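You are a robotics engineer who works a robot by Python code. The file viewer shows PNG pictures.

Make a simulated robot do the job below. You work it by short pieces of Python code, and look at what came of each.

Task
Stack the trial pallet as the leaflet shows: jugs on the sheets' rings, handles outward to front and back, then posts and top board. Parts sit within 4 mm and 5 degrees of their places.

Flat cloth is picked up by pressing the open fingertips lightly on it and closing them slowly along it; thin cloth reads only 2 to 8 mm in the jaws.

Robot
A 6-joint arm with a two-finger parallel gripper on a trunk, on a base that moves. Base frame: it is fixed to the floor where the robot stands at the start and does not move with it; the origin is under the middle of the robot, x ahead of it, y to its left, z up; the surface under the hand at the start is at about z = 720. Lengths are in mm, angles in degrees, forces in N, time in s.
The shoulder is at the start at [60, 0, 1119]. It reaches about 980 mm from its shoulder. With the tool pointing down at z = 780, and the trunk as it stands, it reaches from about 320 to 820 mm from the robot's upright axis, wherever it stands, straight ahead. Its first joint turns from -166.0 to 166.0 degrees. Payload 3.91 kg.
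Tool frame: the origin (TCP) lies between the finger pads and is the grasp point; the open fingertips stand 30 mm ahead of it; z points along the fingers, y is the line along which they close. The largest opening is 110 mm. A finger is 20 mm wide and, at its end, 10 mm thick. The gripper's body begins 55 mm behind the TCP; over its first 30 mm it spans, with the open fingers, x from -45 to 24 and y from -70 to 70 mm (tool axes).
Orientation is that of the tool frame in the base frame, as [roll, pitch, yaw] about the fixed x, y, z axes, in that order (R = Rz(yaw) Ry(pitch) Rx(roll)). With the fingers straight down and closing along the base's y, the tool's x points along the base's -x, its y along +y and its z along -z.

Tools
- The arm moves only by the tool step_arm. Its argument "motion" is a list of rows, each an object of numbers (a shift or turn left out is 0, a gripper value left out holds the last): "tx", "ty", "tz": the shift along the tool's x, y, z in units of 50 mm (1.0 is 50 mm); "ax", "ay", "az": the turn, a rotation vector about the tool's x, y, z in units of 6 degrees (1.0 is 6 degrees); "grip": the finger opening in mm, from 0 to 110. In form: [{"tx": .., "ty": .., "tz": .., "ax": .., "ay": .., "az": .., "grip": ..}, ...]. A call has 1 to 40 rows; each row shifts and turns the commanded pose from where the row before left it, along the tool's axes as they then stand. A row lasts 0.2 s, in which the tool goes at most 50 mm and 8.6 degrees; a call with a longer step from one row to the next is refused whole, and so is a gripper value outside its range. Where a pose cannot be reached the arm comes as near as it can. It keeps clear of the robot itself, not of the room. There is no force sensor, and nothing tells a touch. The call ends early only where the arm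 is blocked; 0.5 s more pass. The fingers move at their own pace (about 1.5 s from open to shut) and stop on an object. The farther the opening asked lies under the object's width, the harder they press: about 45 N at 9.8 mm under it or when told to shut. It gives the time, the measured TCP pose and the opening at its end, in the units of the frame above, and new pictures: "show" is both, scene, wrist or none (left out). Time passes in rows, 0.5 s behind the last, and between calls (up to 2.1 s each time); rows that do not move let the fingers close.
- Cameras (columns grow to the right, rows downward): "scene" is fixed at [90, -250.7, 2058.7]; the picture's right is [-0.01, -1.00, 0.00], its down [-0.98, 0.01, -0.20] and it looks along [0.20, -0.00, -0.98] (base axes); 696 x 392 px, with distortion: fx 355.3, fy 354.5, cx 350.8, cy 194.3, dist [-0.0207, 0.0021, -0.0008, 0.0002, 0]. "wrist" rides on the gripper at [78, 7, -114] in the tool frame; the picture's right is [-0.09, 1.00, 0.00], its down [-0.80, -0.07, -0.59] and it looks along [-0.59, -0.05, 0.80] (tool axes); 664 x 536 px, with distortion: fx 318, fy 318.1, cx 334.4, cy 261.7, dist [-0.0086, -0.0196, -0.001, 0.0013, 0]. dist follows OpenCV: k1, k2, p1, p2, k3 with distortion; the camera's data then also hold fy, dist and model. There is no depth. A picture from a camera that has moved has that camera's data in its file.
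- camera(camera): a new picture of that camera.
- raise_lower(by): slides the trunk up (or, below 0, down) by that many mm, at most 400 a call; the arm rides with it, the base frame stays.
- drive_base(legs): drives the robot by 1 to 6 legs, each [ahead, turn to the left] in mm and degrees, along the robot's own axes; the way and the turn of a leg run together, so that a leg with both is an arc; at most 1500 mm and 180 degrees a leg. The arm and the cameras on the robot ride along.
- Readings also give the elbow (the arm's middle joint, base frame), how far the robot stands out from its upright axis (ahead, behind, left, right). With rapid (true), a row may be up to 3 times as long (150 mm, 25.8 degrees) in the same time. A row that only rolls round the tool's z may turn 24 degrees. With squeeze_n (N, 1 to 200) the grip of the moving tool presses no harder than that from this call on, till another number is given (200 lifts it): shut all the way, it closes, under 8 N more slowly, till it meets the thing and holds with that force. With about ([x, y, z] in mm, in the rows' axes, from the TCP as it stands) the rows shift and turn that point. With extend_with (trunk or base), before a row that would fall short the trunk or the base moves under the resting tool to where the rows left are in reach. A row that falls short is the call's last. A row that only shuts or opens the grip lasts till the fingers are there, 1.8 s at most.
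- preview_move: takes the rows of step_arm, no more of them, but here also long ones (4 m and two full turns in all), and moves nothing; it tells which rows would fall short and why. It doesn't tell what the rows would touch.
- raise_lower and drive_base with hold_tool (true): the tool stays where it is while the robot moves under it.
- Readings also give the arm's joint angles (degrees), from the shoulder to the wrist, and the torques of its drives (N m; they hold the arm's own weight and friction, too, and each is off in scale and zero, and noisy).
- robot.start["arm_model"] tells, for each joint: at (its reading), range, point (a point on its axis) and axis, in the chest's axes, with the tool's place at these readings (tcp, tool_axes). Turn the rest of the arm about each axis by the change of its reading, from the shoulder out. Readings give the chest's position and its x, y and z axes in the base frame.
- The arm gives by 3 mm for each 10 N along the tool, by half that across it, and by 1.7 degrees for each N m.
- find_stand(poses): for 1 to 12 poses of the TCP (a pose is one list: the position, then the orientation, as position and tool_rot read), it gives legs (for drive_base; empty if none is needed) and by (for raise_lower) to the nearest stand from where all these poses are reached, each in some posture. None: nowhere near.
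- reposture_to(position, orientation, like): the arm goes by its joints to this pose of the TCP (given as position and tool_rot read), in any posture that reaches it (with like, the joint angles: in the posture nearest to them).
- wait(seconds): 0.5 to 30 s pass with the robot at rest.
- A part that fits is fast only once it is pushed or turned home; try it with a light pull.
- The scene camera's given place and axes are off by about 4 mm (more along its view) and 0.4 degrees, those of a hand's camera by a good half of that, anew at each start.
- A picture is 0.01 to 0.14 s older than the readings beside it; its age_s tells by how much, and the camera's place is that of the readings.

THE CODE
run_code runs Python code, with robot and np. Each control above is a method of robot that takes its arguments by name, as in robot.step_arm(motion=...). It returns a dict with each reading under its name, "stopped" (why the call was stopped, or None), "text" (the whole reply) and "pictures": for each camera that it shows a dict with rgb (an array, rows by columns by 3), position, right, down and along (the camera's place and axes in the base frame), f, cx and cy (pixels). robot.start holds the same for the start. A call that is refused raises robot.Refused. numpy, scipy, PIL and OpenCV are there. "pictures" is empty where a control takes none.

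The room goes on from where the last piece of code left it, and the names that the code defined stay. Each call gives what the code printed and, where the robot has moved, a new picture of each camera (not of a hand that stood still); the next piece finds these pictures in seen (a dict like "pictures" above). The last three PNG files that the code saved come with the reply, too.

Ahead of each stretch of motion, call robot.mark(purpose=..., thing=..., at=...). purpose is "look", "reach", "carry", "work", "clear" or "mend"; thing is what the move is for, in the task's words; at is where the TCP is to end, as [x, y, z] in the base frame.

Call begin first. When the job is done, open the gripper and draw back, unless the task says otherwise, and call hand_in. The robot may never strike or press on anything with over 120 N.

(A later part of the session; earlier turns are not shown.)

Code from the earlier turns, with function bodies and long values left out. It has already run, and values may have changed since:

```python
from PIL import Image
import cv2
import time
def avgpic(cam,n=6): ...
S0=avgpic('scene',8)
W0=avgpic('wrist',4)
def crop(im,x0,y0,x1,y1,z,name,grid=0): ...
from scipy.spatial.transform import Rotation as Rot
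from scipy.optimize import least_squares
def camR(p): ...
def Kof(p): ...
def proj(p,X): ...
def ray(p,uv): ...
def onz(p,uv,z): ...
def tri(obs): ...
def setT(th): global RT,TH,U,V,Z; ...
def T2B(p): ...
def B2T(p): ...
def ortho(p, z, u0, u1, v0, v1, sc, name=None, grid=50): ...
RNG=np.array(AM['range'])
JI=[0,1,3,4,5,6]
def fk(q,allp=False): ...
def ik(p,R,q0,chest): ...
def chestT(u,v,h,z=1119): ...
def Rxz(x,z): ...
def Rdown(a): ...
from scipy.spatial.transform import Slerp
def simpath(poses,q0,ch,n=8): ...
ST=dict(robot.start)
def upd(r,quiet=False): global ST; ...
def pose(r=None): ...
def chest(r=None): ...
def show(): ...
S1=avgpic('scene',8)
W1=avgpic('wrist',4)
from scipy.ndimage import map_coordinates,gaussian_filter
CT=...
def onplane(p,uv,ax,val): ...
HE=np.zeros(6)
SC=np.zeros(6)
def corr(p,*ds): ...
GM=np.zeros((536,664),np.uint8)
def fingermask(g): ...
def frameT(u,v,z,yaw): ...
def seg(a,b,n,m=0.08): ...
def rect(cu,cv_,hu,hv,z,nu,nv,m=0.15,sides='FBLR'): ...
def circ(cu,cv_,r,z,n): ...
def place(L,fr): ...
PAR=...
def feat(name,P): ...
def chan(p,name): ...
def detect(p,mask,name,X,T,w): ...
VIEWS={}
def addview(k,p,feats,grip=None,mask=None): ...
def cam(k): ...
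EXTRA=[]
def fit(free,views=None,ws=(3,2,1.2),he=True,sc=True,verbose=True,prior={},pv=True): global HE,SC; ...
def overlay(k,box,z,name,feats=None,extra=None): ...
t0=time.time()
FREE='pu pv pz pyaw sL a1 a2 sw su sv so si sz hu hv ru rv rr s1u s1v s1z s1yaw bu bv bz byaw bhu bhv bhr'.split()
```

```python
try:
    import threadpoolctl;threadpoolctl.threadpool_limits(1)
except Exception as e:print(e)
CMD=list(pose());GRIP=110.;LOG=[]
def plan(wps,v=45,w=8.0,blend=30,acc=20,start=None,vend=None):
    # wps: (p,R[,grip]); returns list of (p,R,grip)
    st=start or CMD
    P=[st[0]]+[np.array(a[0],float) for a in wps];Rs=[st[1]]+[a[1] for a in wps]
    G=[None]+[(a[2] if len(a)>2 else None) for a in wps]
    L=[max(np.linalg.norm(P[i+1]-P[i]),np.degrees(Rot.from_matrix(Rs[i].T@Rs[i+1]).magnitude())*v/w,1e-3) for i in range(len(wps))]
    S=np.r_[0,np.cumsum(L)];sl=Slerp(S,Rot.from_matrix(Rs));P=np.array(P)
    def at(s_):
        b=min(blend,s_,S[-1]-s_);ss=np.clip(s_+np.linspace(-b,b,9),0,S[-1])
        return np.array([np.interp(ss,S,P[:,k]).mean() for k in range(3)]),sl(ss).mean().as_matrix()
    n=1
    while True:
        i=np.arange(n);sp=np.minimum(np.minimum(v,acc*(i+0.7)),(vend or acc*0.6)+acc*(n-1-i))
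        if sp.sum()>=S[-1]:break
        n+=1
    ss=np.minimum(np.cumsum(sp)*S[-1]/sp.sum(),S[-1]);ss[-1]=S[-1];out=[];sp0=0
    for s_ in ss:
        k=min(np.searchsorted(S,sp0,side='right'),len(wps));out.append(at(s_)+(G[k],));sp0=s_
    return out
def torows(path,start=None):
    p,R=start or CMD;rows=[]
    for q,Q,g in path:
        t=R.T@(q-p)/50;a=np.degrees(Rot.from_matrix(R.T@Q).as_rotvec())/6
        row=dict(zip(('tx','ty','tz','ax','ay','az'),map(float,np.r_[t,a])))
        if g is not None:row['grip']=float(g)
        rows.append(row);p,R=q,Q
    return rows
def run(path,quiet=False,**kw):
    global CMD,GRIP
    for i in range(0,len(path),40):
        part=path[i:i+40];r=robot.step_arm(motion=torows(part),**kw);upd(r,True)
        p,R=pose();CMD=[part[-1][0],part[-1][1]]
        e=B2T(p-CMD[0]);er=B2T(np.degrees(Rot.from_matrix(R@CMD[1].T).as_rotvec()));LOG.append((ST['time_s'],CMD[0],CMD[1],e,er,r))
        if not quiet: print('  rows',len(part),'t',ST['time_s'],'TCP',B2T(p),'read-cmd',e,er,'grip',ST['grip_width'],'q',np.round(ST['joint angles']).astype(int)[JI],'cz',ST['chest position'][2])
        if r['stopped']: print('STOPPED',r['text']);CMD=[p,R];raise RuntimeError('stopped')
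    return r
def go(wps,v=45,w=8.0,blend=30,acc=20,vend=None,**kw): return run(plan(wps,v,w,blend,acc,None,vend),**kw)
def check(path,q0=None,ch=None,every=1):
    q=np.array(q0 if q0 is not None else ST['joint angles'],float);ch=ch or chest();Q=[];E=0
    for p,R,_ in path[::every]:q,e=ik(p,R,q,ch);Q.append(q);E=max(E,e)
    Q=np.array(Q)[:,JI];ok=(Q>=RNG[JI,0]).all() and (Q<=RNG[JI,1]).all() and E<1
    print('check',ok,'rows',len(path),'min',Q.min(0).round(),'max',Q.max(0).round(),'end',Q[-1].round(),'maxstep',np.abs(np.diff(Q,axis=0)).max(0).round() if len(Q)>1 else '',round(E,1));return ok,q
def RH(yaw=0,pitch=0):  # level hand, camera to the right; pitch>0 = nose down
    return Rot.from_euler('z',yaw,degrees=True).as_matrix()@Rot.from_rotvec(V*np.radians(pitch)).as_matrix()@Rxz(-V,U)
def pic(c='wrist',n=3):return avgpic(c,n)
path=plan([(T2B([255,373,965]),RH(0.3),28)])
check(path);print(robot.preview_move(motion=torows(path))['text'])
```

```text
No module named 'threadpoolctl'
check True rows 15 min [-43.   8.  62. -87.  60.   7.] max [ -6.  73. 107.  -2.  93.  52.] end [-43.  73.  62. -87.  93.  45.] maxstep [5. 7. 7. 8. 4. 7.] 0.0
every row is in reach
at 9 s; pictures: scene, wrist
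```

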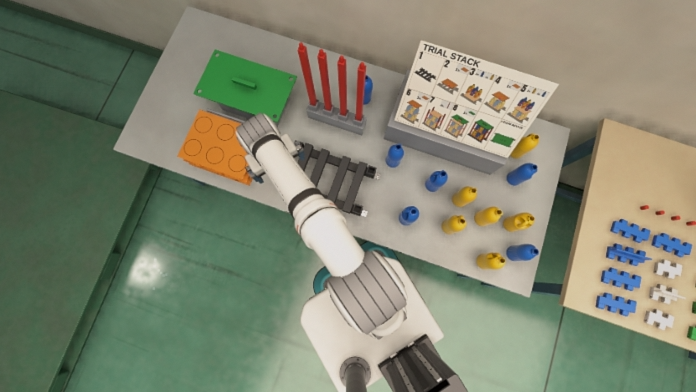

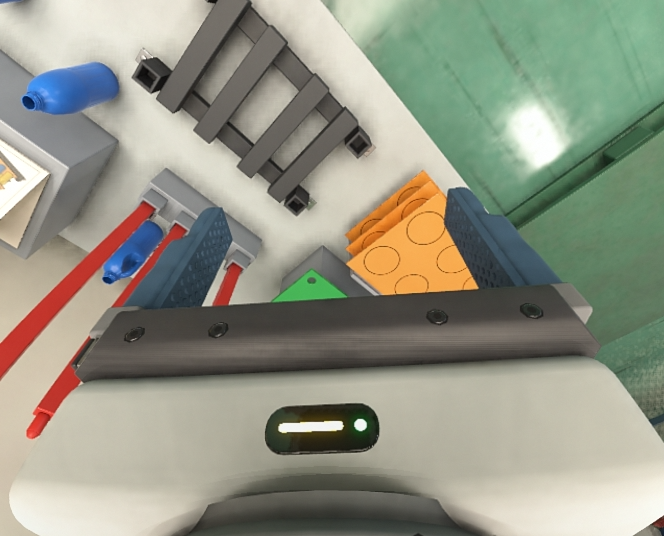

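```python
robot.mark(purpose='reach',thing='sheet',at=T2B([316,373,863]).tolist())
run(path)
W2=pic();S2=pic('scene',6)
crop(W2,200,0,664,330,3,'a.png',20)
```

```text
rows 15 t 12.2 TCP [254.03 372.25 965.7 ] read-cmd [-0.97 -0.75  0.7 ] [-0.1  0.2 -0. ] grip 28.4 q [-43  73  62 -87  92  45] cz 1118.6
at 12 s; pictures: scene, wrist, a.png
```

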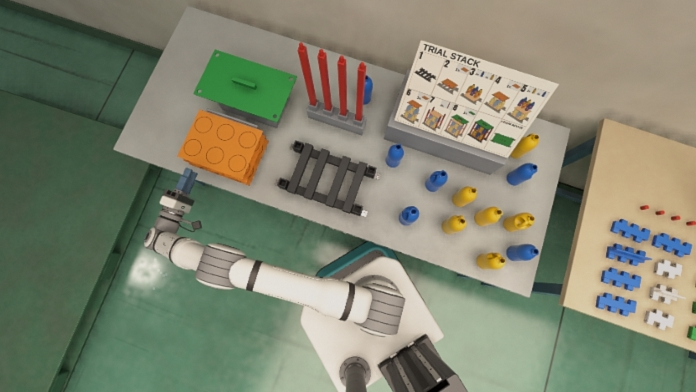

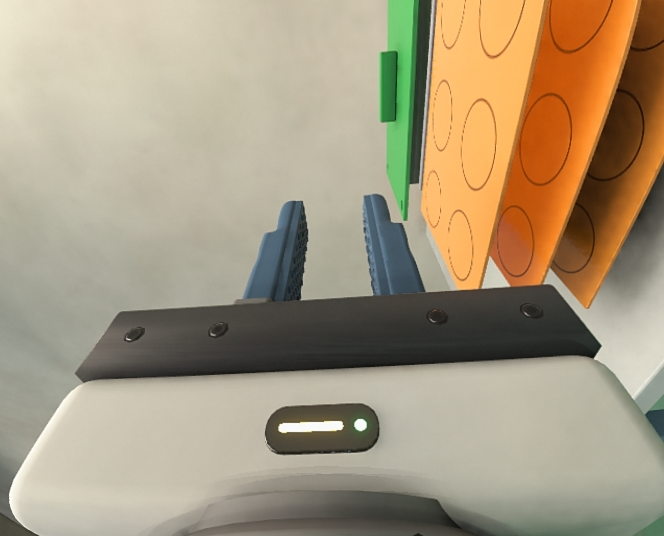

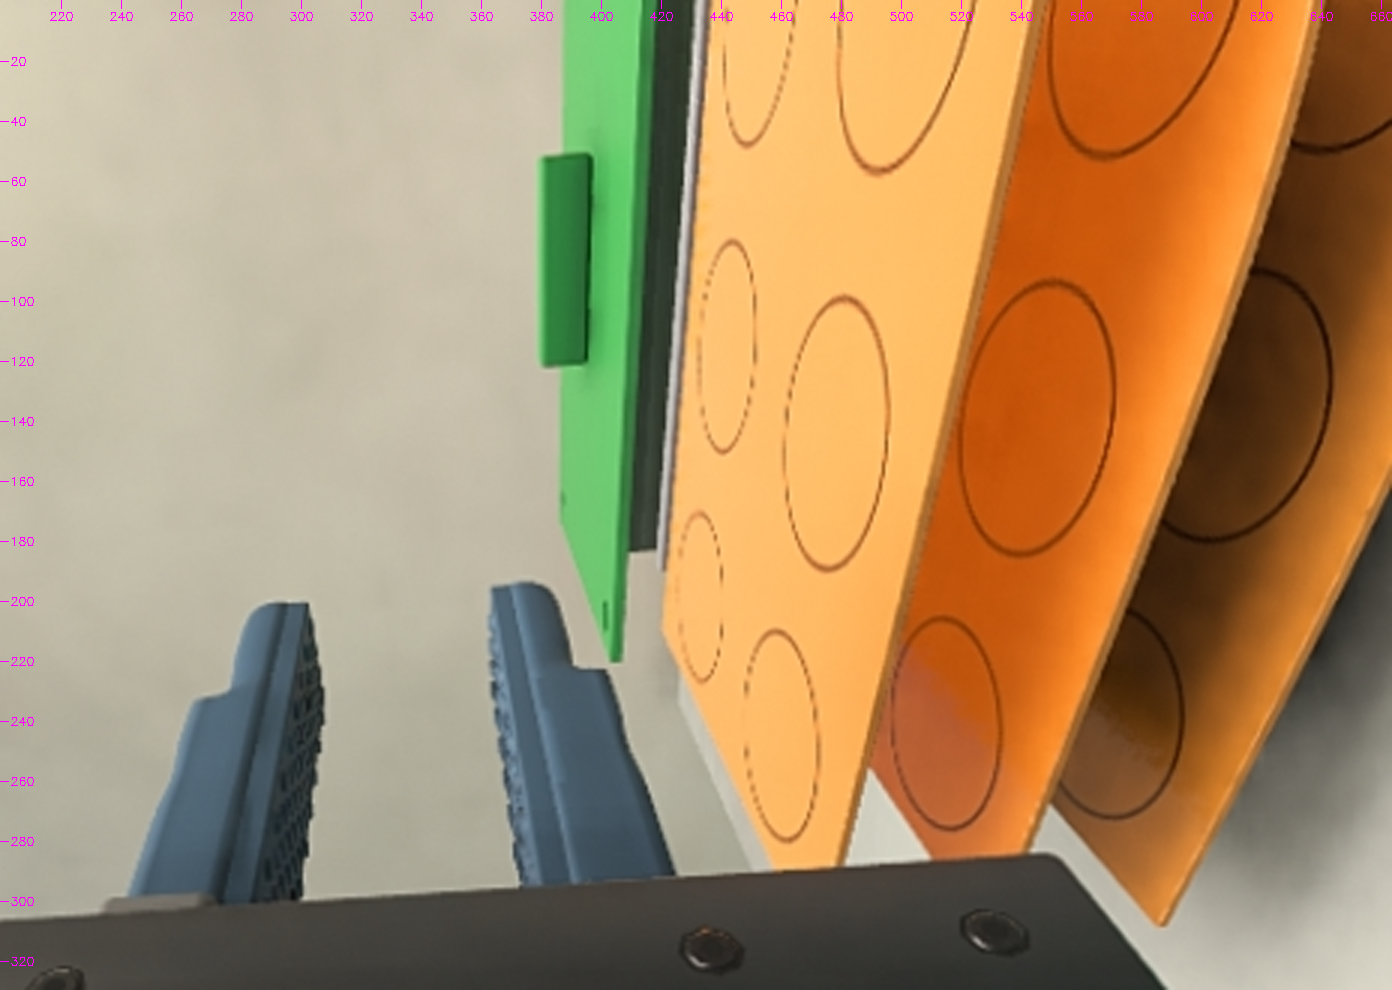

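```python
def projc(p,c):
    x=c[:,0]/c[:,2]; y=c[:,1]/c[:,2]; k1,k2,p1,p2,k3=p['dist']; r2=x*x+y*y;f=1+k1*r2+k2*r2*r2
    return np.stack([p['f']*(x*f+2*p1*x*y+p2*(r2+2*x*x))+p['cx'],p['fy']*(y*f+p1*(r2+2*y*y)+2*p2*x*y)+p['cy']],-1)
HEsig=np.r_[[2]*3,[.25]*3];SCsig=np.r_[4,4,8,[.4]*3];PVsig=np.r_[[1.]*3,[.08]*3]
def fit(free,views=None,ws=(3,2,1.2),he=True,sc=True,verbose=True,prior={},pv=True,sig=0.7):
    global HE,SC
    views=views or list(VIEWS);wv=[k for k in views if VIEWS[k]['w']] if pv else [];nf=len(free);N=nf+12+6*len(wv)
    for w in ws:
        obs=[]
        for k in views:
            for f in VIEWS[k]['f']:
                X,T=feat(f,PAR);i,uv,n=detect(cam(k),VIEWS[k]['m'],f,X,T,w if VIEWS[k]['w'] else max(1,w*0.7))
                if len(i):obs.append((k,f,i,uv,n))
        fs={o[1] for o in obs};F={f:feat(f,PAR)[0] for f in fs};dF={f:{} for f in fs}
        for j,a in enumerate(free):
            P=dict(PAR);P[a]+=1e-3
            for f in fs:
                d=(feat(f,P)[0]-F[f])/1e-3
                if np.abs(d).max()>1e-6:dF[f][j]=d
        for it in range(8):
            F={f:feat(f,PAR)[0] for f in fs};C={k:cam(k) for k in views};H=np.zeros((N,N));g=np.zeros(N);RS=[]
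            for k,f,i,uv,n in obs:
                p=C[k];R=camR(p);c=(F[f][i]-p['position'])@R.T;u0=projc(p,c);r=((u0-uv)*n).sum(1);RS.append(r)
                Jc=np.stack([((projc(p,c+1e-3*e)-u0)*n).sum(1)/1e-3 for e in np.eye(3)],1);Jx=Jc@R
                J=np.zeros((len(i),N))
                for j,d in dF[f].items():J[:,j]=(Jx*d[i]).sum(1)
                Jcam=np.c_[-Jc,np.radians(np.cross(Jc,c))]
                if VIEWS[k]['w']:
                    if he:J[:,nf:nf+6]=Jcam
                    if k in wv:j=nf+12+6*wv.index(k);J[:,j:j+6]=Jcam
                elif sc:J[:,nf+6:nf+12]=Jcam
                s2=(0.3*max(1,w*(1-it/4)))**2;W=1/(1+r*r/s2)/sig**2;H+=J.T@(J*W[:,None]);g+=J.T@(W*r)
            def pri(j,val,sg):
                idx=np.arange(j,j+len(val));H[idx,idx]+=1/sg**2;g[idx]+=val/sg**2
            pri(0,np.zeros(nf),np.full(nf,30.));pri(nf,HE*he,HEsig);pri(nf+6,SC*sc,SCsig)
            for j,k in enumerate(wv):pri(nf+12+6*j,VIEWS[k]['d'],PVsig)
            for a,(m,sg) in prior.items():
                if a in free:pri(free.index(a),np.array([PAR[a]-m]),np.array([sg]))
            if he:
                for e in EXTRA:
                    r=e(HE);J=np.stack([(e(HE+1e-3*d)-r)/1e-3 for d in np.eye(6)],1);H[nf:nf+6,nf:nf+6]+=J.T@J;g[nf:nf+6]+=J.T@r
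            dx=-np.linalg.solve(H,g)
            for j,a in enumerate(free):PAR[a]+=dx[j]
            HE=HE+dx[nf:nf+6]*he;SC=SC+dx[nf+6:nf+12]*sc
            for j,k in enumerate(wv):VIEWS[k]['d']=VIEWS[k]['d']+dx[nf+12+6*j:nf+18+6*j]
    if verbose:
        sd=np.sqrt(np.diag(np.linalg.inv(H)))
        print(' '.join('%s=%.2f(%.2f)'%(f,PAR[f],e) for f,e in zip(free,sd)))
        if he or sc:print('HE',HE,sd[nf:nf+6],'SC',SC)
        if verbose>1:
            for k in wv:print(k,VIEWS[k]['d'])
        if verbose>1 or len(obs)<12:print([(k,f,len(i),round(float(np.median(np.abs(e))),2)) for (k,f,i,_,_),e in zip(obs,RS)])
PAR.update(s2u=417.3,s2v=373.5,s2z=815,s2yaw=0.3,s3u=417.3,s3v=373.3,s3z=767,s3yaw=0.3)
addview('W2',W2,['rings1'])
addview('S2',S2,['rings1','board','edges1:BL','slats'])
VIEWS['S1']['f']=[];VIEWS['S0']['f']=[]
overlay('W2',(360,0,664,330),3.5,'a.png',['rings1','rings2','rings3','edges1','edges2','edges3','board'])
t0=time.time();fit(FREE,ws=(5,3,2,1.2),verbose=2);print(time.time()-t0)
overlay('W2',(360,0,664,330),3.5,'b.png',['rings1','rings2','rings3','edges1','edges2','edges3','board'])
```

```text
pu=452.83(1.42) pv=-10.69(1.56) pz=765.78(1.91) pyaw=0.32(0.11) sL=100.99(0.45) a1=43.05(0.21) a2=109.83(0.45) sw=15.38(0.10) su=79.97(0.37) sv=147.97(0.60) so=15.82(0.14) si=15.82(0.14) sz=7.85(0.55) hu=94.74(0.40) hv=124.63(0.58) ru=45.98(0.20) rv=85.87(0.37) rr=30.40(0.13) s1u=417.68(1.24) s1v=374.12(1.89) s1z=863.28(1.41) s1yaw=0.25(0.12) bu=653.13(1.91) bv=375.87(2.00) bz=873.15(1.85) byaw=0.26(0.18) bhu=96.53(0.52) bhv=165.38(0.75) bhr=7.49(0.47)
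HE [ 0.39  0.06  0.14 -0.2  -0.09 -0.  ] [1.2  1.26 1.47 0.11 0.09 0.09] SC [ 0.32  0.39 -0.15 -0.03  0.18 -0.23]
W0 [ 0.03  0.47 -0.33  0.   -0.04  0.02]
W1 [ 0.11 -0.4   0.42  0.02 -0.01  0.01]
W2 [-0.04 -0.05 -0.06 -0.04  0.04 -0.02]
[('W0', 'slats', 107, 0.17), ('W0', 'sockO', 40, 0.11), ('W0', 'sockI', 40, 0.11), ('W0', 'rings1', 144, 0.06), ('W0', 'edges1:FBL', 45, 0.07), ('W0', 'board', 33, 0.07), ('W0', 'holes', 10, 0.28), ('W1', 'slats', 138, 0.17), ('W1', 'sockO', 45, 0.11), ('W1', 'sockI', 45, 0.11), ('W1', 'rings1', 62, 0.06), ('W1', 'edges1:B', 5, 0.18), ('W1', 'board', 10, 0.07), ('W1', 'holes', 5, 0.4), ('W2', 'rings1', 109, 0.07), ('S2', 'rings1', 144, 0.12), ('S2', 'board', 80, 0.09), ('S2', 'edges1:BL', 36, 0.01), ('S2', 'slats', 111, 0.14)]
5.244964361190796
at 12 s; pictures: a.png, b.png
```

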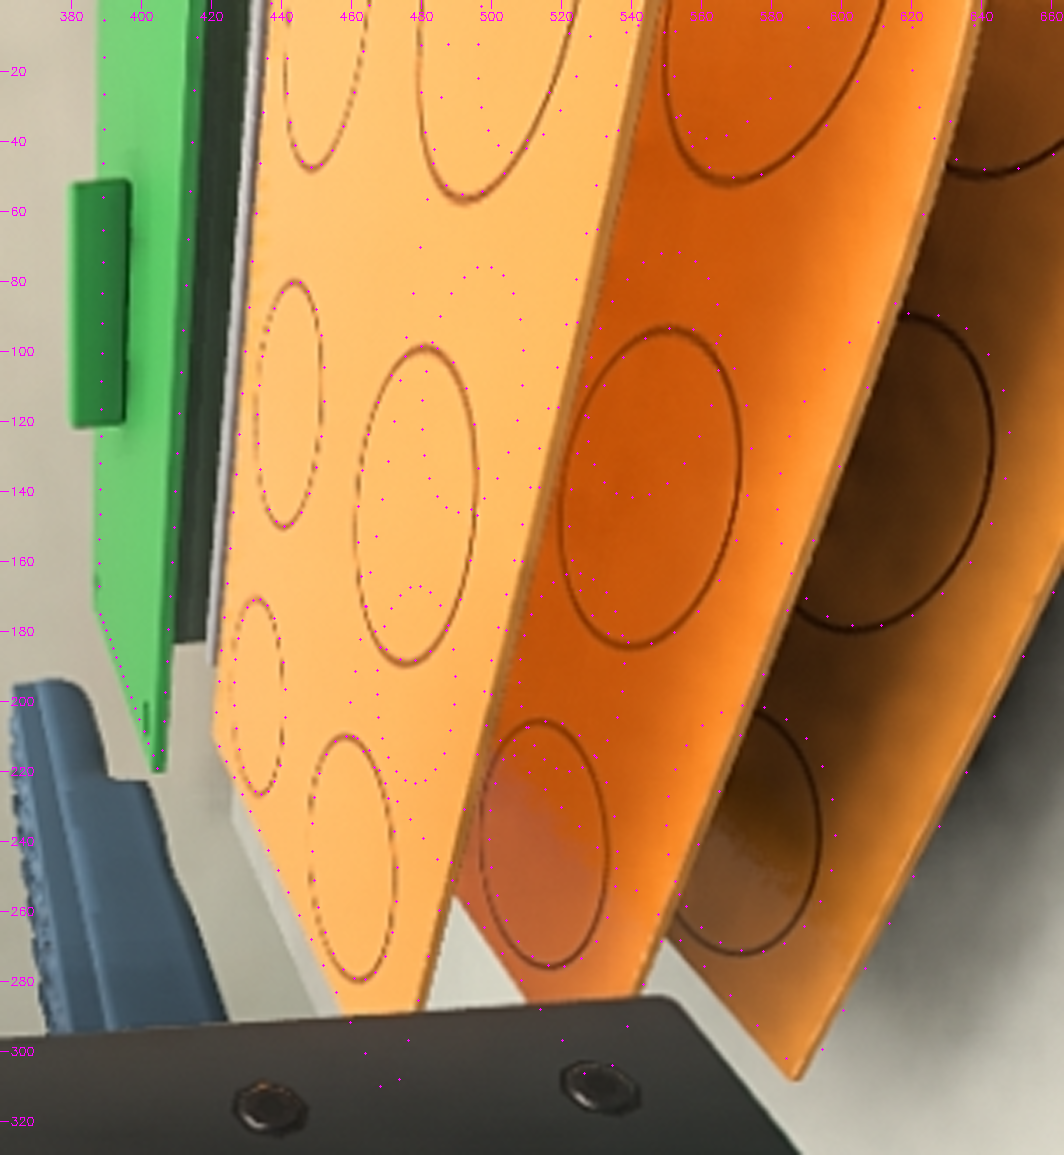

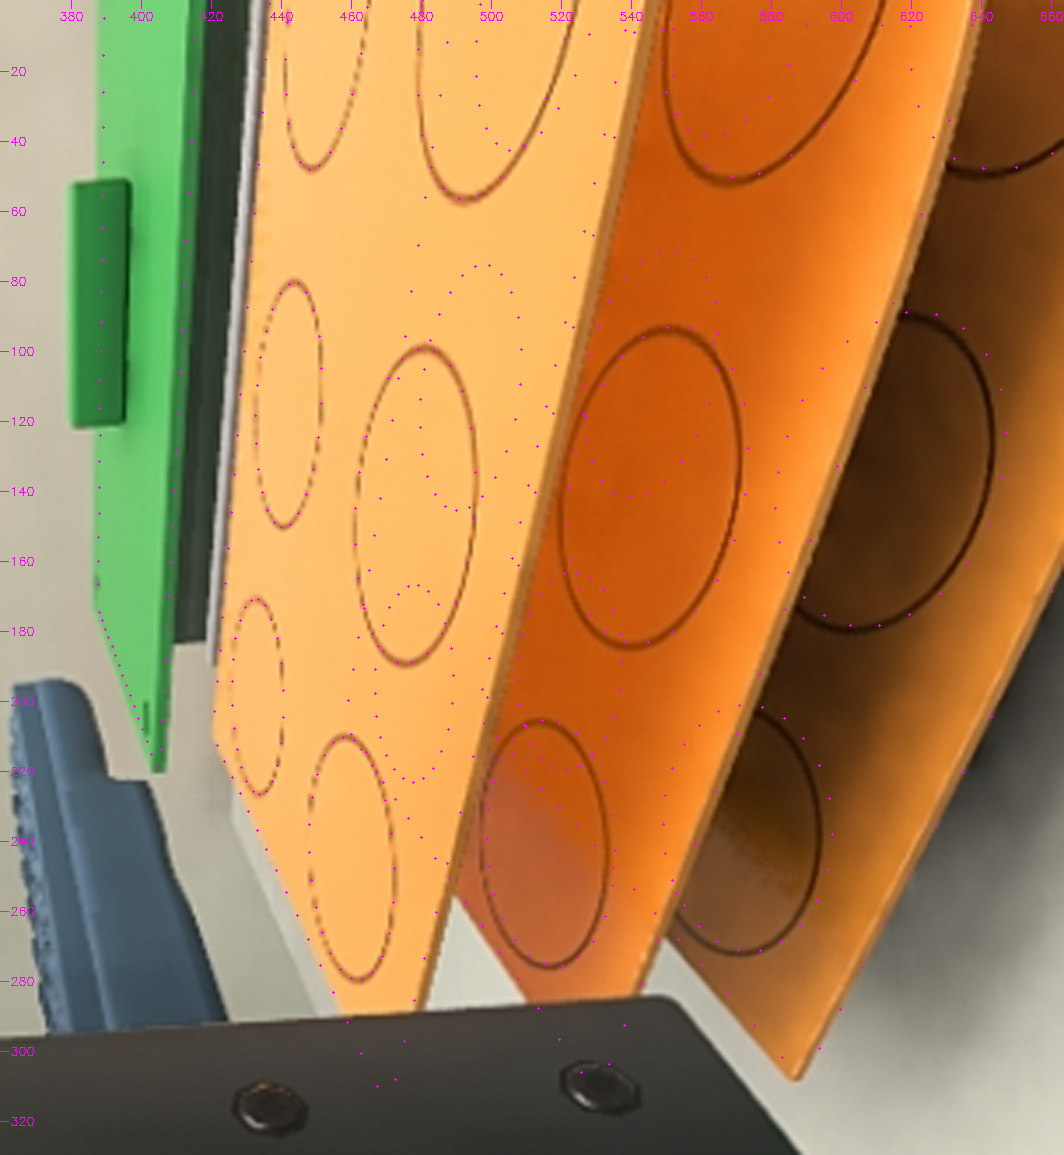

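```python
PAR['si']=11.5;FREE.remove('si')
for k in('W0','W1'):VIEWS[k]['f'].remove('sockI')
PAR.update(s2z=815.7,s3z=768.5)
VIEWS['W2']['f']+=['rings2','rings3'];VIEWS['W1']['f']+=['rings2','rings3']
FREE+='s2u s2v s2z s2yaw s3u s3v s3z s3yaw'.split()
fit(FREE,ws=(2,1.5,1.2),verbose=2)
setT(np.radians(-20.3))
go([(T2B([272,374,862.5]),RH(0.28))])
W3=pic()
crop(W3,200,0,664,330,3,'a.png',20)
```

```text
pu=453.05(1.40) pv=-10.57(1.55) pz=765.94(1.93) pyaw=0.35(0.11) sL=100.91(0.45) a1=43.03(0.21) a2=109.75(0.45) sw=15.35(0.10) su=79.70(0.42) sv=147.89(0.61) so=15.81(0.15) sz=7.94(0.69) hu=94.71(0.39) hv=124.61(0.57) ru=45.97(0.19) rv=85.82(0.35) rr=30.41(0.13) s1u=417.59(1.21) s1v=374.02(1.86) s1z=863.39(1.40) s1yaw=0.28(0.11) bu=652.90(1.88) bv=375.78(1.99) bz=873.56(1.84) byaw=0.31(0.18) bhu=96.55(0.51) bhv=165.28(0.75) bhr=7.33(0.44) s2u=417.68(1.25) s2v=374.03(1.87) s2z=816.36(1.53) s2yaw=0.23(0.17) s3u=417.64(1.28) s3v=374.05(1.89) s3z=769.36(1.69) s3yaw=0.28(0.20)
HE [ 0.26 -0.13  0.13 -0.23 -0.07 -0.02] [1.19 1.24 1.47 0.11 0.08 0.09] SC [ 0.2   0.24 -0.05 -0.02  0.19 -0.27]
W0 [ 0.06  0.44 -0.38  0.   -0.04  0.02]
W1 [ 0.05 -0.43  0.43  0.01 -0.    0.01]
W2 [-0.04 -0.04 -0.02 -0.04  0.04 -0.03]
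[('W0', 'slats', 107, 0.14), ('W0', 'sockO', 40, 0.1), ('W0', 'rings1', 144, 0.06), ('W0', 'edges1:FBL', 45, 0.07), ('W0', 'board', 33, 0.07), ('W0', 'holes', 15, 0.38), ('W1', 'slats', 138, 0.17), ('W1', 'sockO', 45, 0.12), ('W1', 'rings1', 62, 0.07), ('W1', 'edges1:B', 5, 0.19), ('W1', 'board', 10, 0.08), ('W1', 'holes', 6, 0.46), ('W1', 'rings2', 23, 0.08), ('W1', 'rings3', 22, 0.07), ('W2', 'rings1', 109, 0.07), ('W2', 'rings2', 62, 0.05), ('W2', 'rings3', 35, 0.07), ('S2', 'rings1', 144, 0.11), ('S2', 'board', 80, 0.12), ('S2', 'edges1:BL', 36, 0.01), ('S2', 'slats', 108, 0.13)]
  rows 5 t 13.6 TCP [270.23 374.3  863.7 ] read-cmd [-1.77  0.3   1.2 ] [-0.1   0.2   0.02] grip 28.4 q [-42  86  51 -88  91  47] cz 1118.6
at 14 s; pictures: scene, wrist, a.png
```

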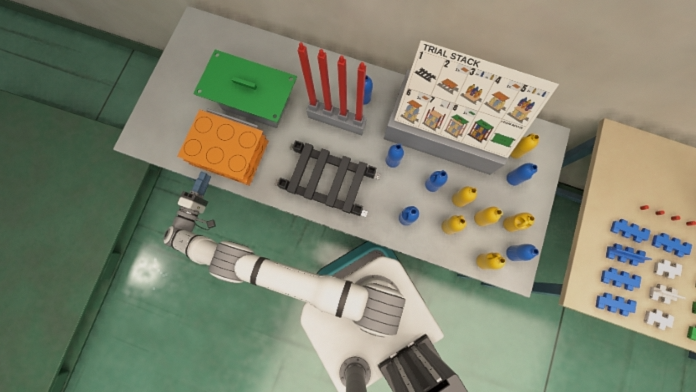

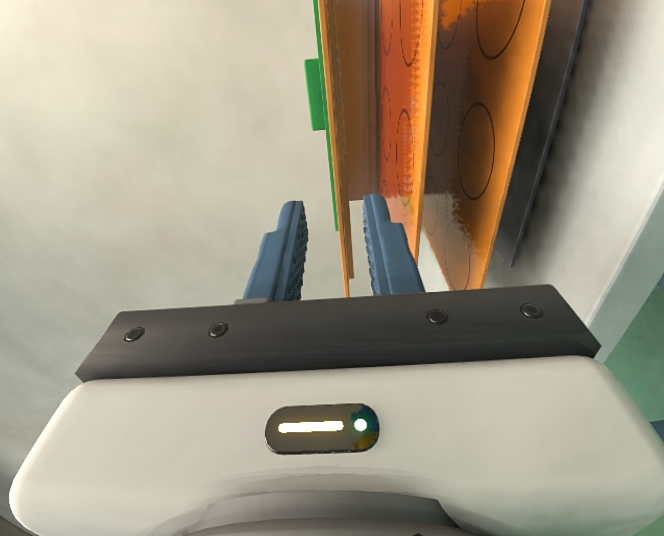

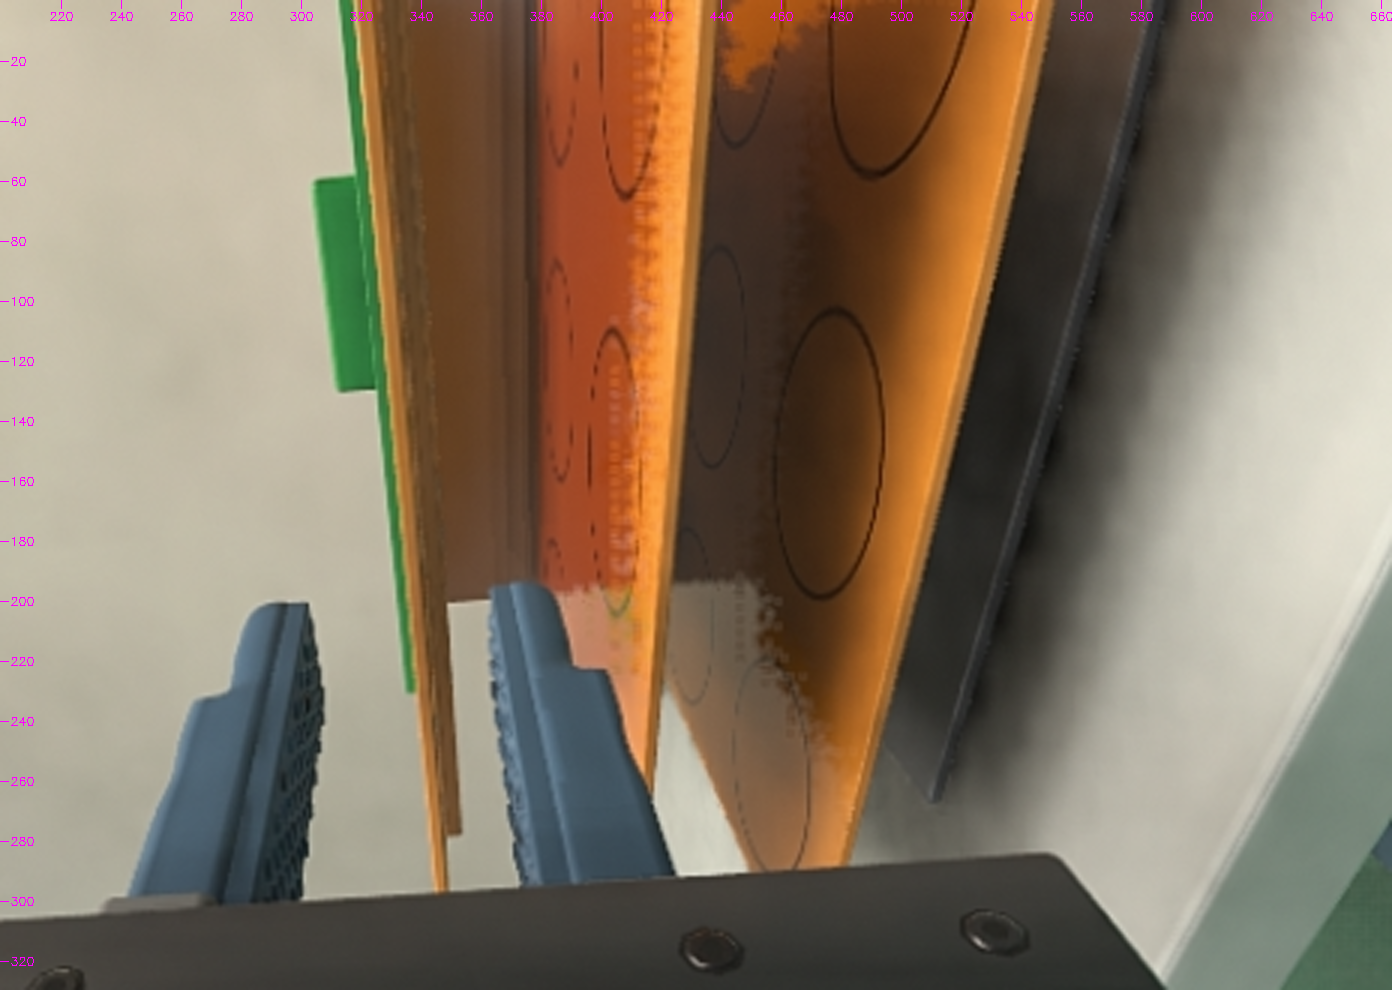

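```python
addview('W3',W3,['rings2','rings3'])
fit(FREE,ws=(2,1.2))
c=cam('W3')
def onT(p,uv,ax,val):
    d=B2T(ray(p,uv));o=B2T(p['position']);t=(val-o[ax])/d[:,ax];return o+d*t[:,None]
print('base corner',onT(c,[(511,266.5),(585,5)],2,724))
print('shelf corner',onT(c,[(353,277.5),(348.5,277.5),(349,200)],1,374+100))
print('sheet1 edge',onT(c,[(318.8,5),(323.7,5),(344.3,290),(347.7,290)],0,323))
print('sheet2 edge',onT(c,[(432.5,5),(437.5,5)],0,323))
print('table',onT(c,[(660,186),(600,298)],0,283.5),onT(c,[(660,186),(600,298)],2,724))
print('cam',B2T(c['position']),B2T(W3['position']),VIEWS['W3']['d'])
for k,v in VIEWS.items():
    if v['w']:print(k,v['p']['position'])
for a in LOG:
    print(a[5]['text'])
# profile across the edge
for y in(20,100,280):
    print(y,W3['rgb'][y,int(317+y*0.088):int(317+y*0.088)+16,0])
```

```text
pu=453.29(1.26) pv=-10.73(1.52) pz=766.13(1.71) pyaw=0.37(0.10) sL=100.87(0.41) a1=43.01(0.19) a2=109.72(0.40) sw=15.35(0.10) su=79.71(0.39) sv=147.85(0.55) so=15.78(0.14) sz=7.92(0.68) hu=94.67(0.34) hv=124.57(0.50) ru=45.95(0.17) rv=85.81(0.30) rr=30.39(0.11) s1u=417.76(1.09) s1v=373.71(1.71) s1z=863.51(1.16) s1yaw=0.30(0.10) bu=652.99(1.67) bv=375.53(1.86) bz=873.70(1.69) byaw=0.32(0.17) bhu=96.54(0.48) bhv=165.23(0.68) bhr=7.35(0.45) s2u=417.89(1.10) s2v=373.73(1.71) s2z=816.44(1.24) s2yaw=0.24(0.15) s3u=417.73(1.11) s3v=373.67(1.72) s3z=769.52(1.34) s3yaw=0.25(0.15)
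HE [-0.01 -0.04  0.25 -0.23 -0.06 -0.04] [1.12 1.17 1.44 0.1  0.07 0.07] SC [ 0.31  0.24  0.23 -0.01  0.19 -0.28]
base corner [[365.19 470.11 724.  ]
 [366.14 295.12 724.  ]]
shelf corner [[369.97 474.   856.03]
 [370.39 474.   859.94]
 [520.33 474.   853.34]]
sheet1 edge [[323.   288.18 862.93]
 [323.   288.36 860.92]
 [323.   445.39 863.08]
 [323.   445.6  860.7 ]]
sheet2 edge [[323.   292.   816.37]
 [323.   292.15 814.31]]
table [[283.5  361.89 720.09]
 [283.5  429.   720.23]] [[279.9  359.98 724.  ]
 [280.04 425.33 724.  ]]
cam [156.98 294.99 857.75] [156.9  294.42 857.6 ] [-0.1   0.46  0.17 -0.02  0.   -0.01]
W0 [ 419.9   42.2 1306.9]
W1 [ 273.4 -104.6 1308.4]
W2 [233.1 227.8 959.8]
W3 [249.3 221.7 857.6]
time_s: 12.2
position: [367.4, 261.0, 965.7]
tool_rot: [-90.2, -0.1, -110.0]
grip_width: 28.4
joint angles: [-43.3, 72.8, 0.0, 62.2, -87.2, 92.5, 45.0]
joint torques: [-0.04, -28.13, 0.25, -7.36, -0.81, 0.72, -0.16]
elbow: [93.0, 54.8, 1200.9]
joints allow a turn about the tool's z of: [120.0, -210.0]
trunk travel left (down, up): [-544.0, 66.0]
robot x, y, heading: [-66.3, -351.1, 30.3]
stands out: [714.0, 260.0, 532.0, 263.0]
chest position: [-68.8, -353.9, 1118.6]
chest axes: [[0.8626, 0.5059, -0.0001], [-0.5059, 0.8626, 0.0], [0.0001, 0.0, 1.0]]
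time_s: 13.6
position: [383.3, 257.3, 863.7]
tool_rot: [-90.2, -0.1, -110.0]
grip_width: 28.4
joint angles: [-41.9, 85.9, 0.0, 51.1, -88.2, 91.4, 47.0]
joint torques: [0.17, -28.99, 0.1, -6.88, -0.76, 0.75, -0.11]
elbow: [103.2, 57.4, 1107.3]
joints allow a turn about the tool's z of: [120.0, -220.0]
trunk travel left (down, up): [-544.0, 66.0]
robot x, y, heading: [-66.3, -351.1, 30.3]
stands out: [725.0, 260.0, 520.0, 263.0]
chest position: [-68.7, -353.6, 1118.6]
chest axes: [[0.8626, 0.5059, -0.0003], [-0.5059, 0.8626, -0.0001], [0.0002, 0.0002, 1.0]]
20 [ 80 168 215 185 178 178 178 149 125 122 113  98  97 101  99  98]
100 [ 65 121 195 184 177 178 170 128 114 110  90  87  94  95  95  99]
280 [174 187 207 192 180 175 118 113 184 179 175 174 173 171 169 168]
at 14 s; pictures: none, as the robot has not moved
```

```python
def recentre(dT,rT=(0,0,0)):
    # shift my belief of the commanded pose (no motion)
    CMD[0]=CMD[0]+T2B(dT);CMD[1]=Rot.from_rotvec(np.radians(T2B(rT))).as_matrix()@CMD[1]
recentre([-1.2,-0.1,1.2],[-0.1,0.2,0])
def hold(g,n=1):return [(CMD[0],CMD[1],g)]*n
def withgrip(path,g,n=1):return path+[(path[-1][0],path[-1][1],g)]*n
pg=T2B([317,373.3,862.4])
run(withgrip(plan([(pg,RH(0.3))],v=20,acc=10),0))
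GP1=(pose(),list(CMD));Wg=pic();Sg=pic('scene',6)
crop(Wg,200,0,664,330,3,'a.png',20)
```

```text
rows 6 t 15.8 TCP [318.5 373.5 862.2] read-cmd [ 1.5  0.2 -0.2] [ 0.  -0.3 -0.1] grip 2.0 q [-38  86  51 -91  89  47] cz 1118.6
at 16 s; pictures: scene, wrist, a.png
```

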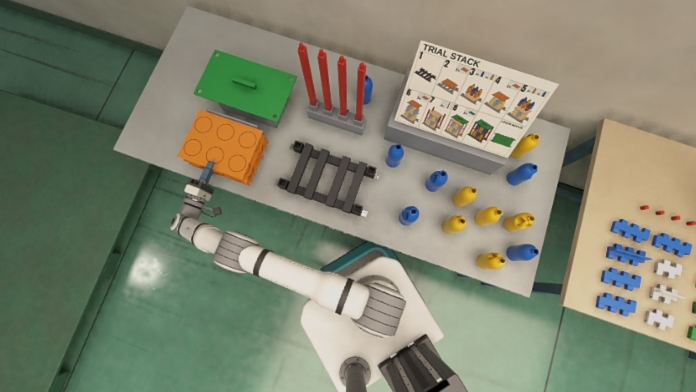

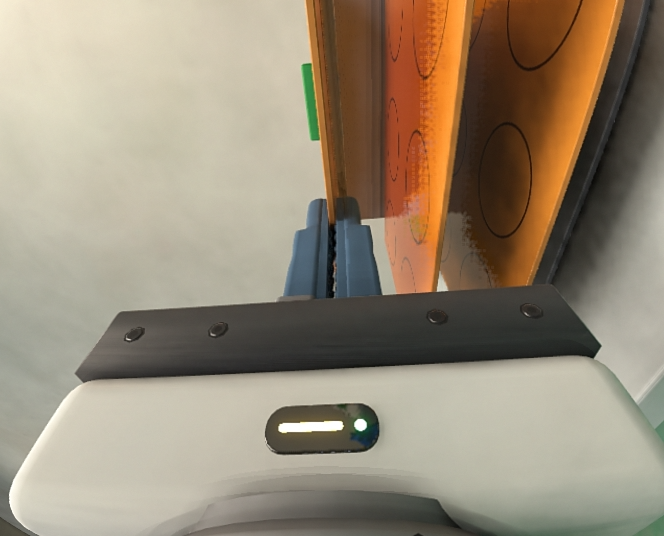

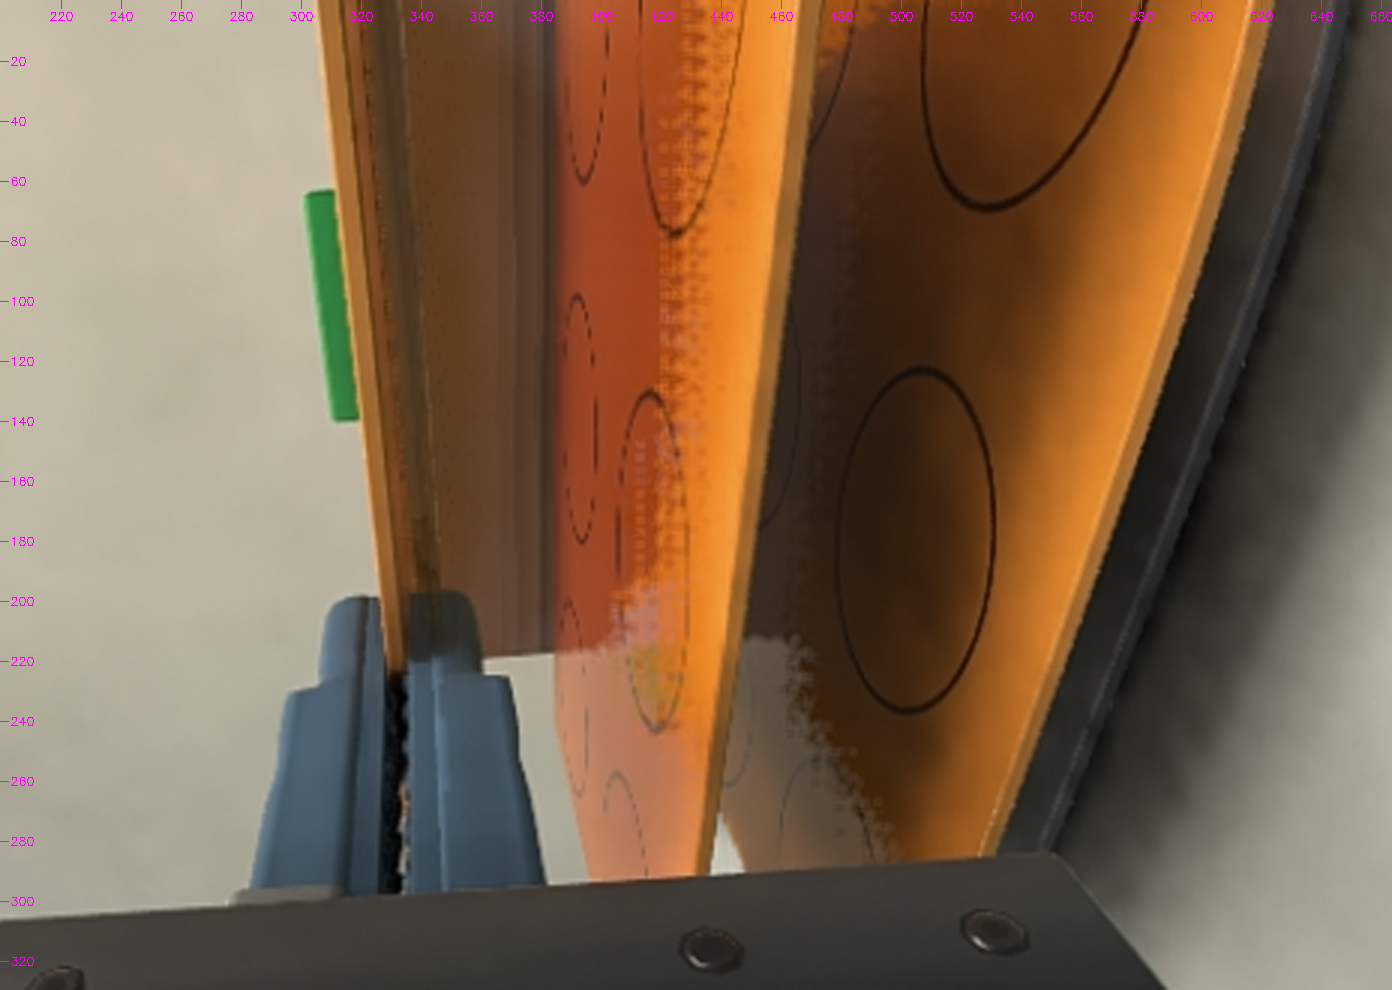

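```python
addview('Wg',Wg,['rings2','rings3'])
fit(FREE,ws=(2,1.2),verbose=0);print('Wg d',VIEWS['Wg']['d'],HE)
def toolfromcam(c):
    t=corr(CT,HE);Rc=camR(c);Rt=Rc.T@camR(t);return c['position']-Rt@t['position'],Rt
pt,Rt=toolfromcam(cam('Wg'));print('tool by vision',B2T(pt),B2T(Rt[:,2]),B2T(Rt[:,0])*57.3)
PAR.update(hdu=PAR['s1u'],hdv=PAR['s1v'],hdz=PAR['s1z'],hdyaw=PAR['s1yaw'])
addview('tmp',Sg,['ringhd']);fit('hdu hdv hdyaw'.split(),['tmp'],he=False,sc=False);del VIEWS['tmp']
print({k:round(PAR[k],2) for k in('s1u','s1v','s1z','s1yaw','pu','pv','pz','pyaw')})
```

```text
Wg d [ 0.16 -0.49 -0.04 -0.    0.05 -0.01] [-0.07 -0.18  0.19 -0.25 -0.03 -0.04]
tool by vision [316.96 373.08 862.3 ] [1. 0. 0.] [  0.26 -57.3   -0.12]
hdu=417.62(0.32) hdv=373.96(0.32) hdyaw=0.38(0.22)
[('tmp', 'ringhd', 144, 0.12)]
{'s1u': np.float64(417.57), 's1v': np.float64(373.78), 's1z': np.float64(863.63), 's1yaw': np.float64(0.32), 'pu': np.float64(453.25), 'pv': np.float64(-10.56), 'pz': np.float64(766.03), 'pyaw': np.float64(0.38)}
at 16 s; pictures: none, as the robot has not moved
```

```python
pp=T2B([353.6,-11.4,782.3]);Rp=RH(0.36,4.5)
robot.mark(purpose='carry',thing='sheet',at=pp.tolist())
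path=plan([(T2B([314,373,895]),RH(0.3)),(T2B([318,110,890]),RH(0.3,2)),(T2B([353.6,-11.4,850]),Rp),(pp+12*Z,Rp)],v=40,acc=12,blend=20)
check(path);print(robot.preview_move(motion=torows(path))['text'])
run(path)
W4=pic();S4=pic('scene',6)
crop(W4,200,0,664,330,3,'a.png',20);crop(S4,250,120,400,260,8,'b.png',20)
```

```text
check True rows 16 min [ -38.   63.   52. -101.   88.   47.] max [-29.  85. 129. -91.  90. 111.] end [ -29.   77.  124. -101.   90.  111.] maxstep [ 2.  4. 11.  3.  1.  7.] 0.0
every row is in reach
  rows 16 t 19.4 TCP [354.54 -12.15 793.  ] read-cmd [ 0.94 -0.75 -1.3 ] [ 0.1  -0.1  -0.26] grip 2.0 q [ -29   78  123 -101   90  111] cz 1118.6
at 19 s; pictures: scene, wrist, a.png, b.png
```

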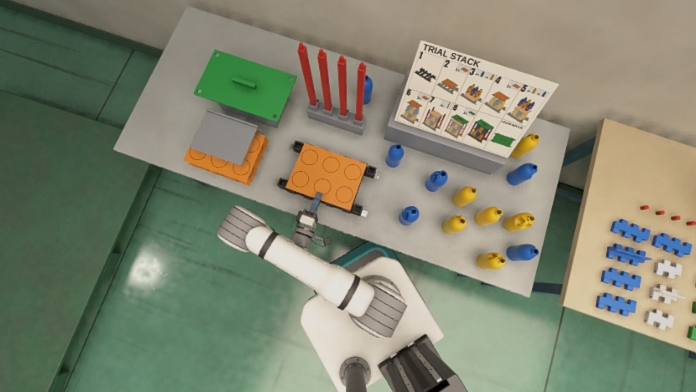

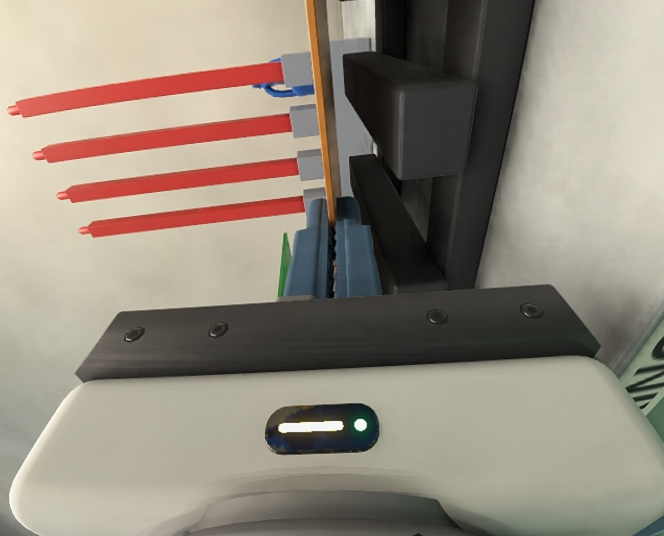

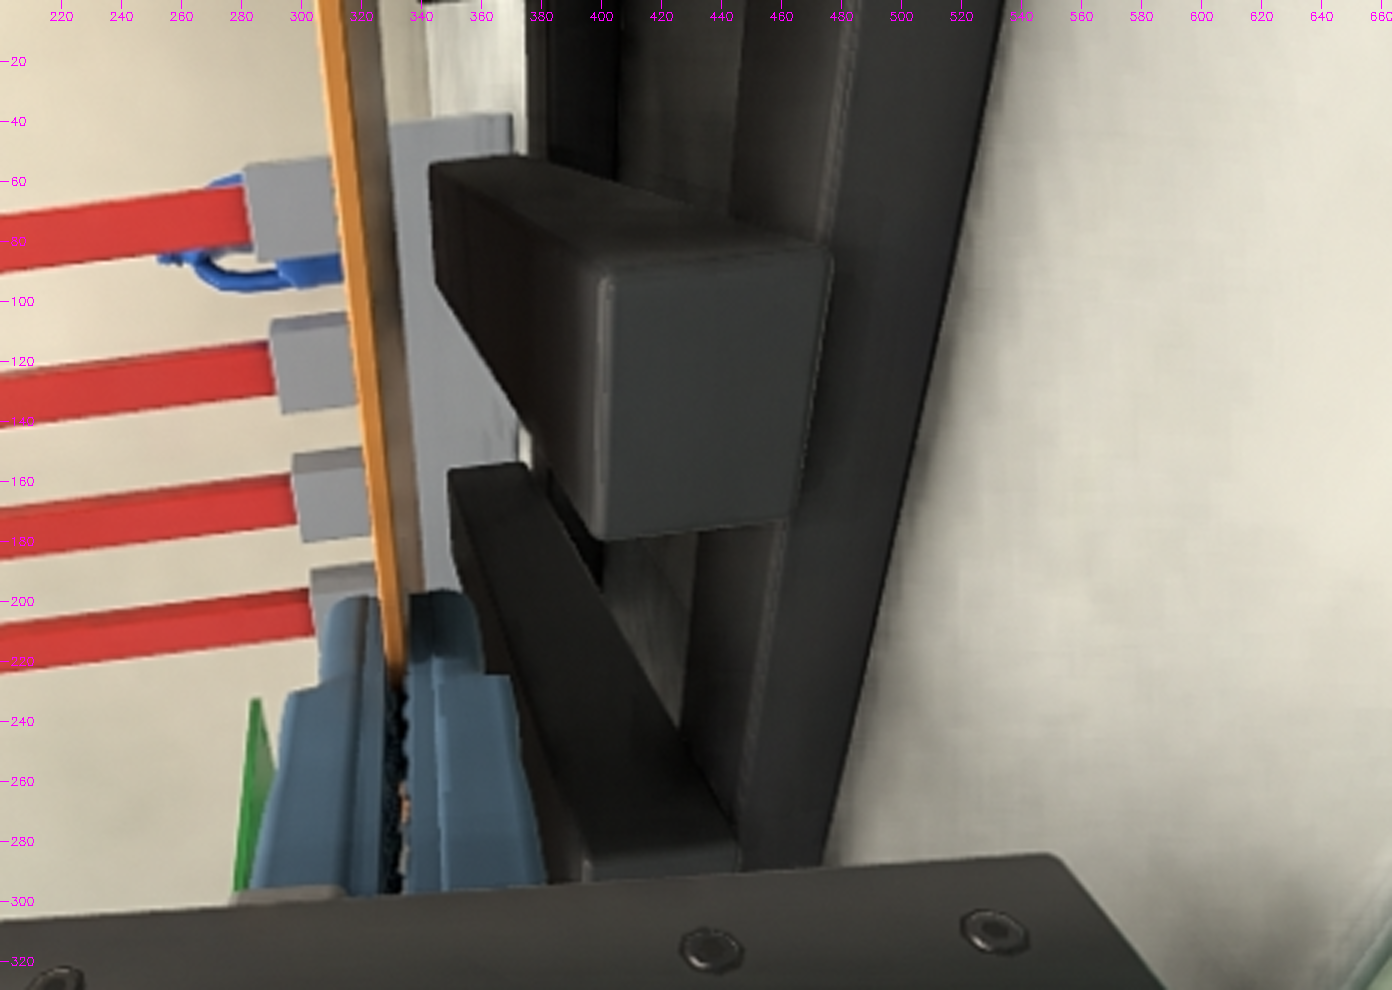

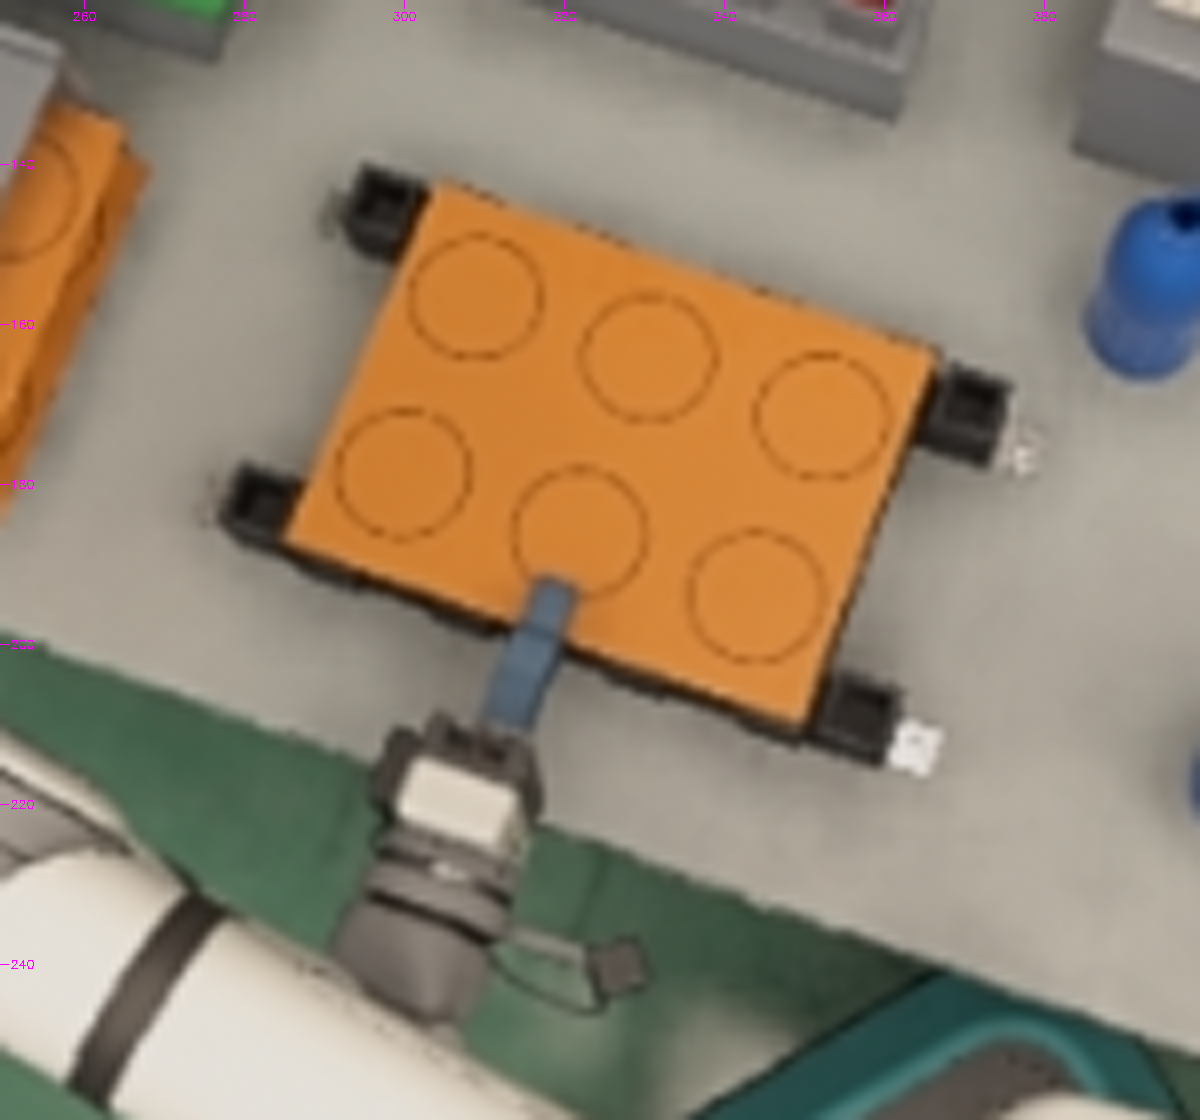

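```python
PAR.update(hdu=454,hdv=-11,hdz=787,hdyaw=0.3,hdpit=4.5,hdrol=0)
addview('tmp',S4,['ringhd']);fit('hdu hdv hdyaw'.split(),['tmp'],he=False,sc=False);del VIEWS['tmp']
addview('W4',W4,[])
c=cam('W4');pt,Rt=toolfromcam(c);print(B2T(pt),B2T(Rt[:,2]))
print('slat3 front face',onT(c,[(400,91),(398,179.5),(477,84),(467,172)],0,352.4))
print('slat3 far',onT(c,[(342.5,54),(345,95),(372,51)],0,554.1),'slat2 far',onT(c,[(349,155.5),(350,184),(375,153.7)],0,554.1))
print('runner foot',onT(c,[(534,3),(474,286)],2,722))
print('sheet far edge',onT(c,[(326,5),(331,70),(340.5,190)],0,548.5),'near',onT(c,[(305.7,5),(313,5),(326.5,200),(331.8,200)],0,359.5))
overlay('W4',(280,0,560,300),4,'a.png',['slats'])
for n,uv,uv2 in(('p4',(7,111),(362,62)),('p3',(32.5,156),(341.5,55.5)),('p2',(56,196),(321,49)),('p1',(78,231),(300.5,42.5))):
    X,e=tri([(c,uv),(corr(S2,SC),uv2)]);print(n,B2T(X),e)
```

```text
hdu=454.53(0.34) hdv=-10.77(0.35) hdyaw=0.41(0.23)
[('tmp', 'ringhd', 144, 0.12)]
[353.54 -12.06 793.32] [ 1.    0.   -0.08]
slat3 front face [[352.4  -71.1  766.74]
 [352.4  -41.06 766.56]
 [352.4  -70.71 741.46]
 [352.4  -40.83 740.15]]
slat3 far [[554.1  -69.72 765.57]
 [554.1  -38.48 765.68]
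 [554.1  -69.5  740.69]] slat2 far [[554.1   15.93 765.53]
 [554.1   45.88 766.38]
 [554.1   17.19 739.52]]
runner foot [[361.36 -91.32 722.  ]
 [360.87  27.03 722.  ]]
sheet far edge [[ 548.5  -103.41  776.27]
 [ 548.5   -59.6   776.62]
 [ 548.5    48.79  777.17]] near [[359.5  -95.96 793.74]
 [359.5  -95.76 791.6 ]
 [359.5  -32.76 794.18]
 [359.5  -32.48 792.02]]
p4 [ 696.09  -50.61 1187.02] [array([0.2, 0.6]), array([0.2, 0.1])]
p3 [ 695.72    9.19 1186.51] [array([0. , 0.1]), array([0.1, 0. ])]
p2 [ 694.84   69.01 1186.88] [array([-0. , -0.1]), array([-0., -0.])]
p1 [ 694.38  129.26 1186.75] [array([-0., -0.]), array([-0.,  0.])]
at 19 s; pictures: a.png
```

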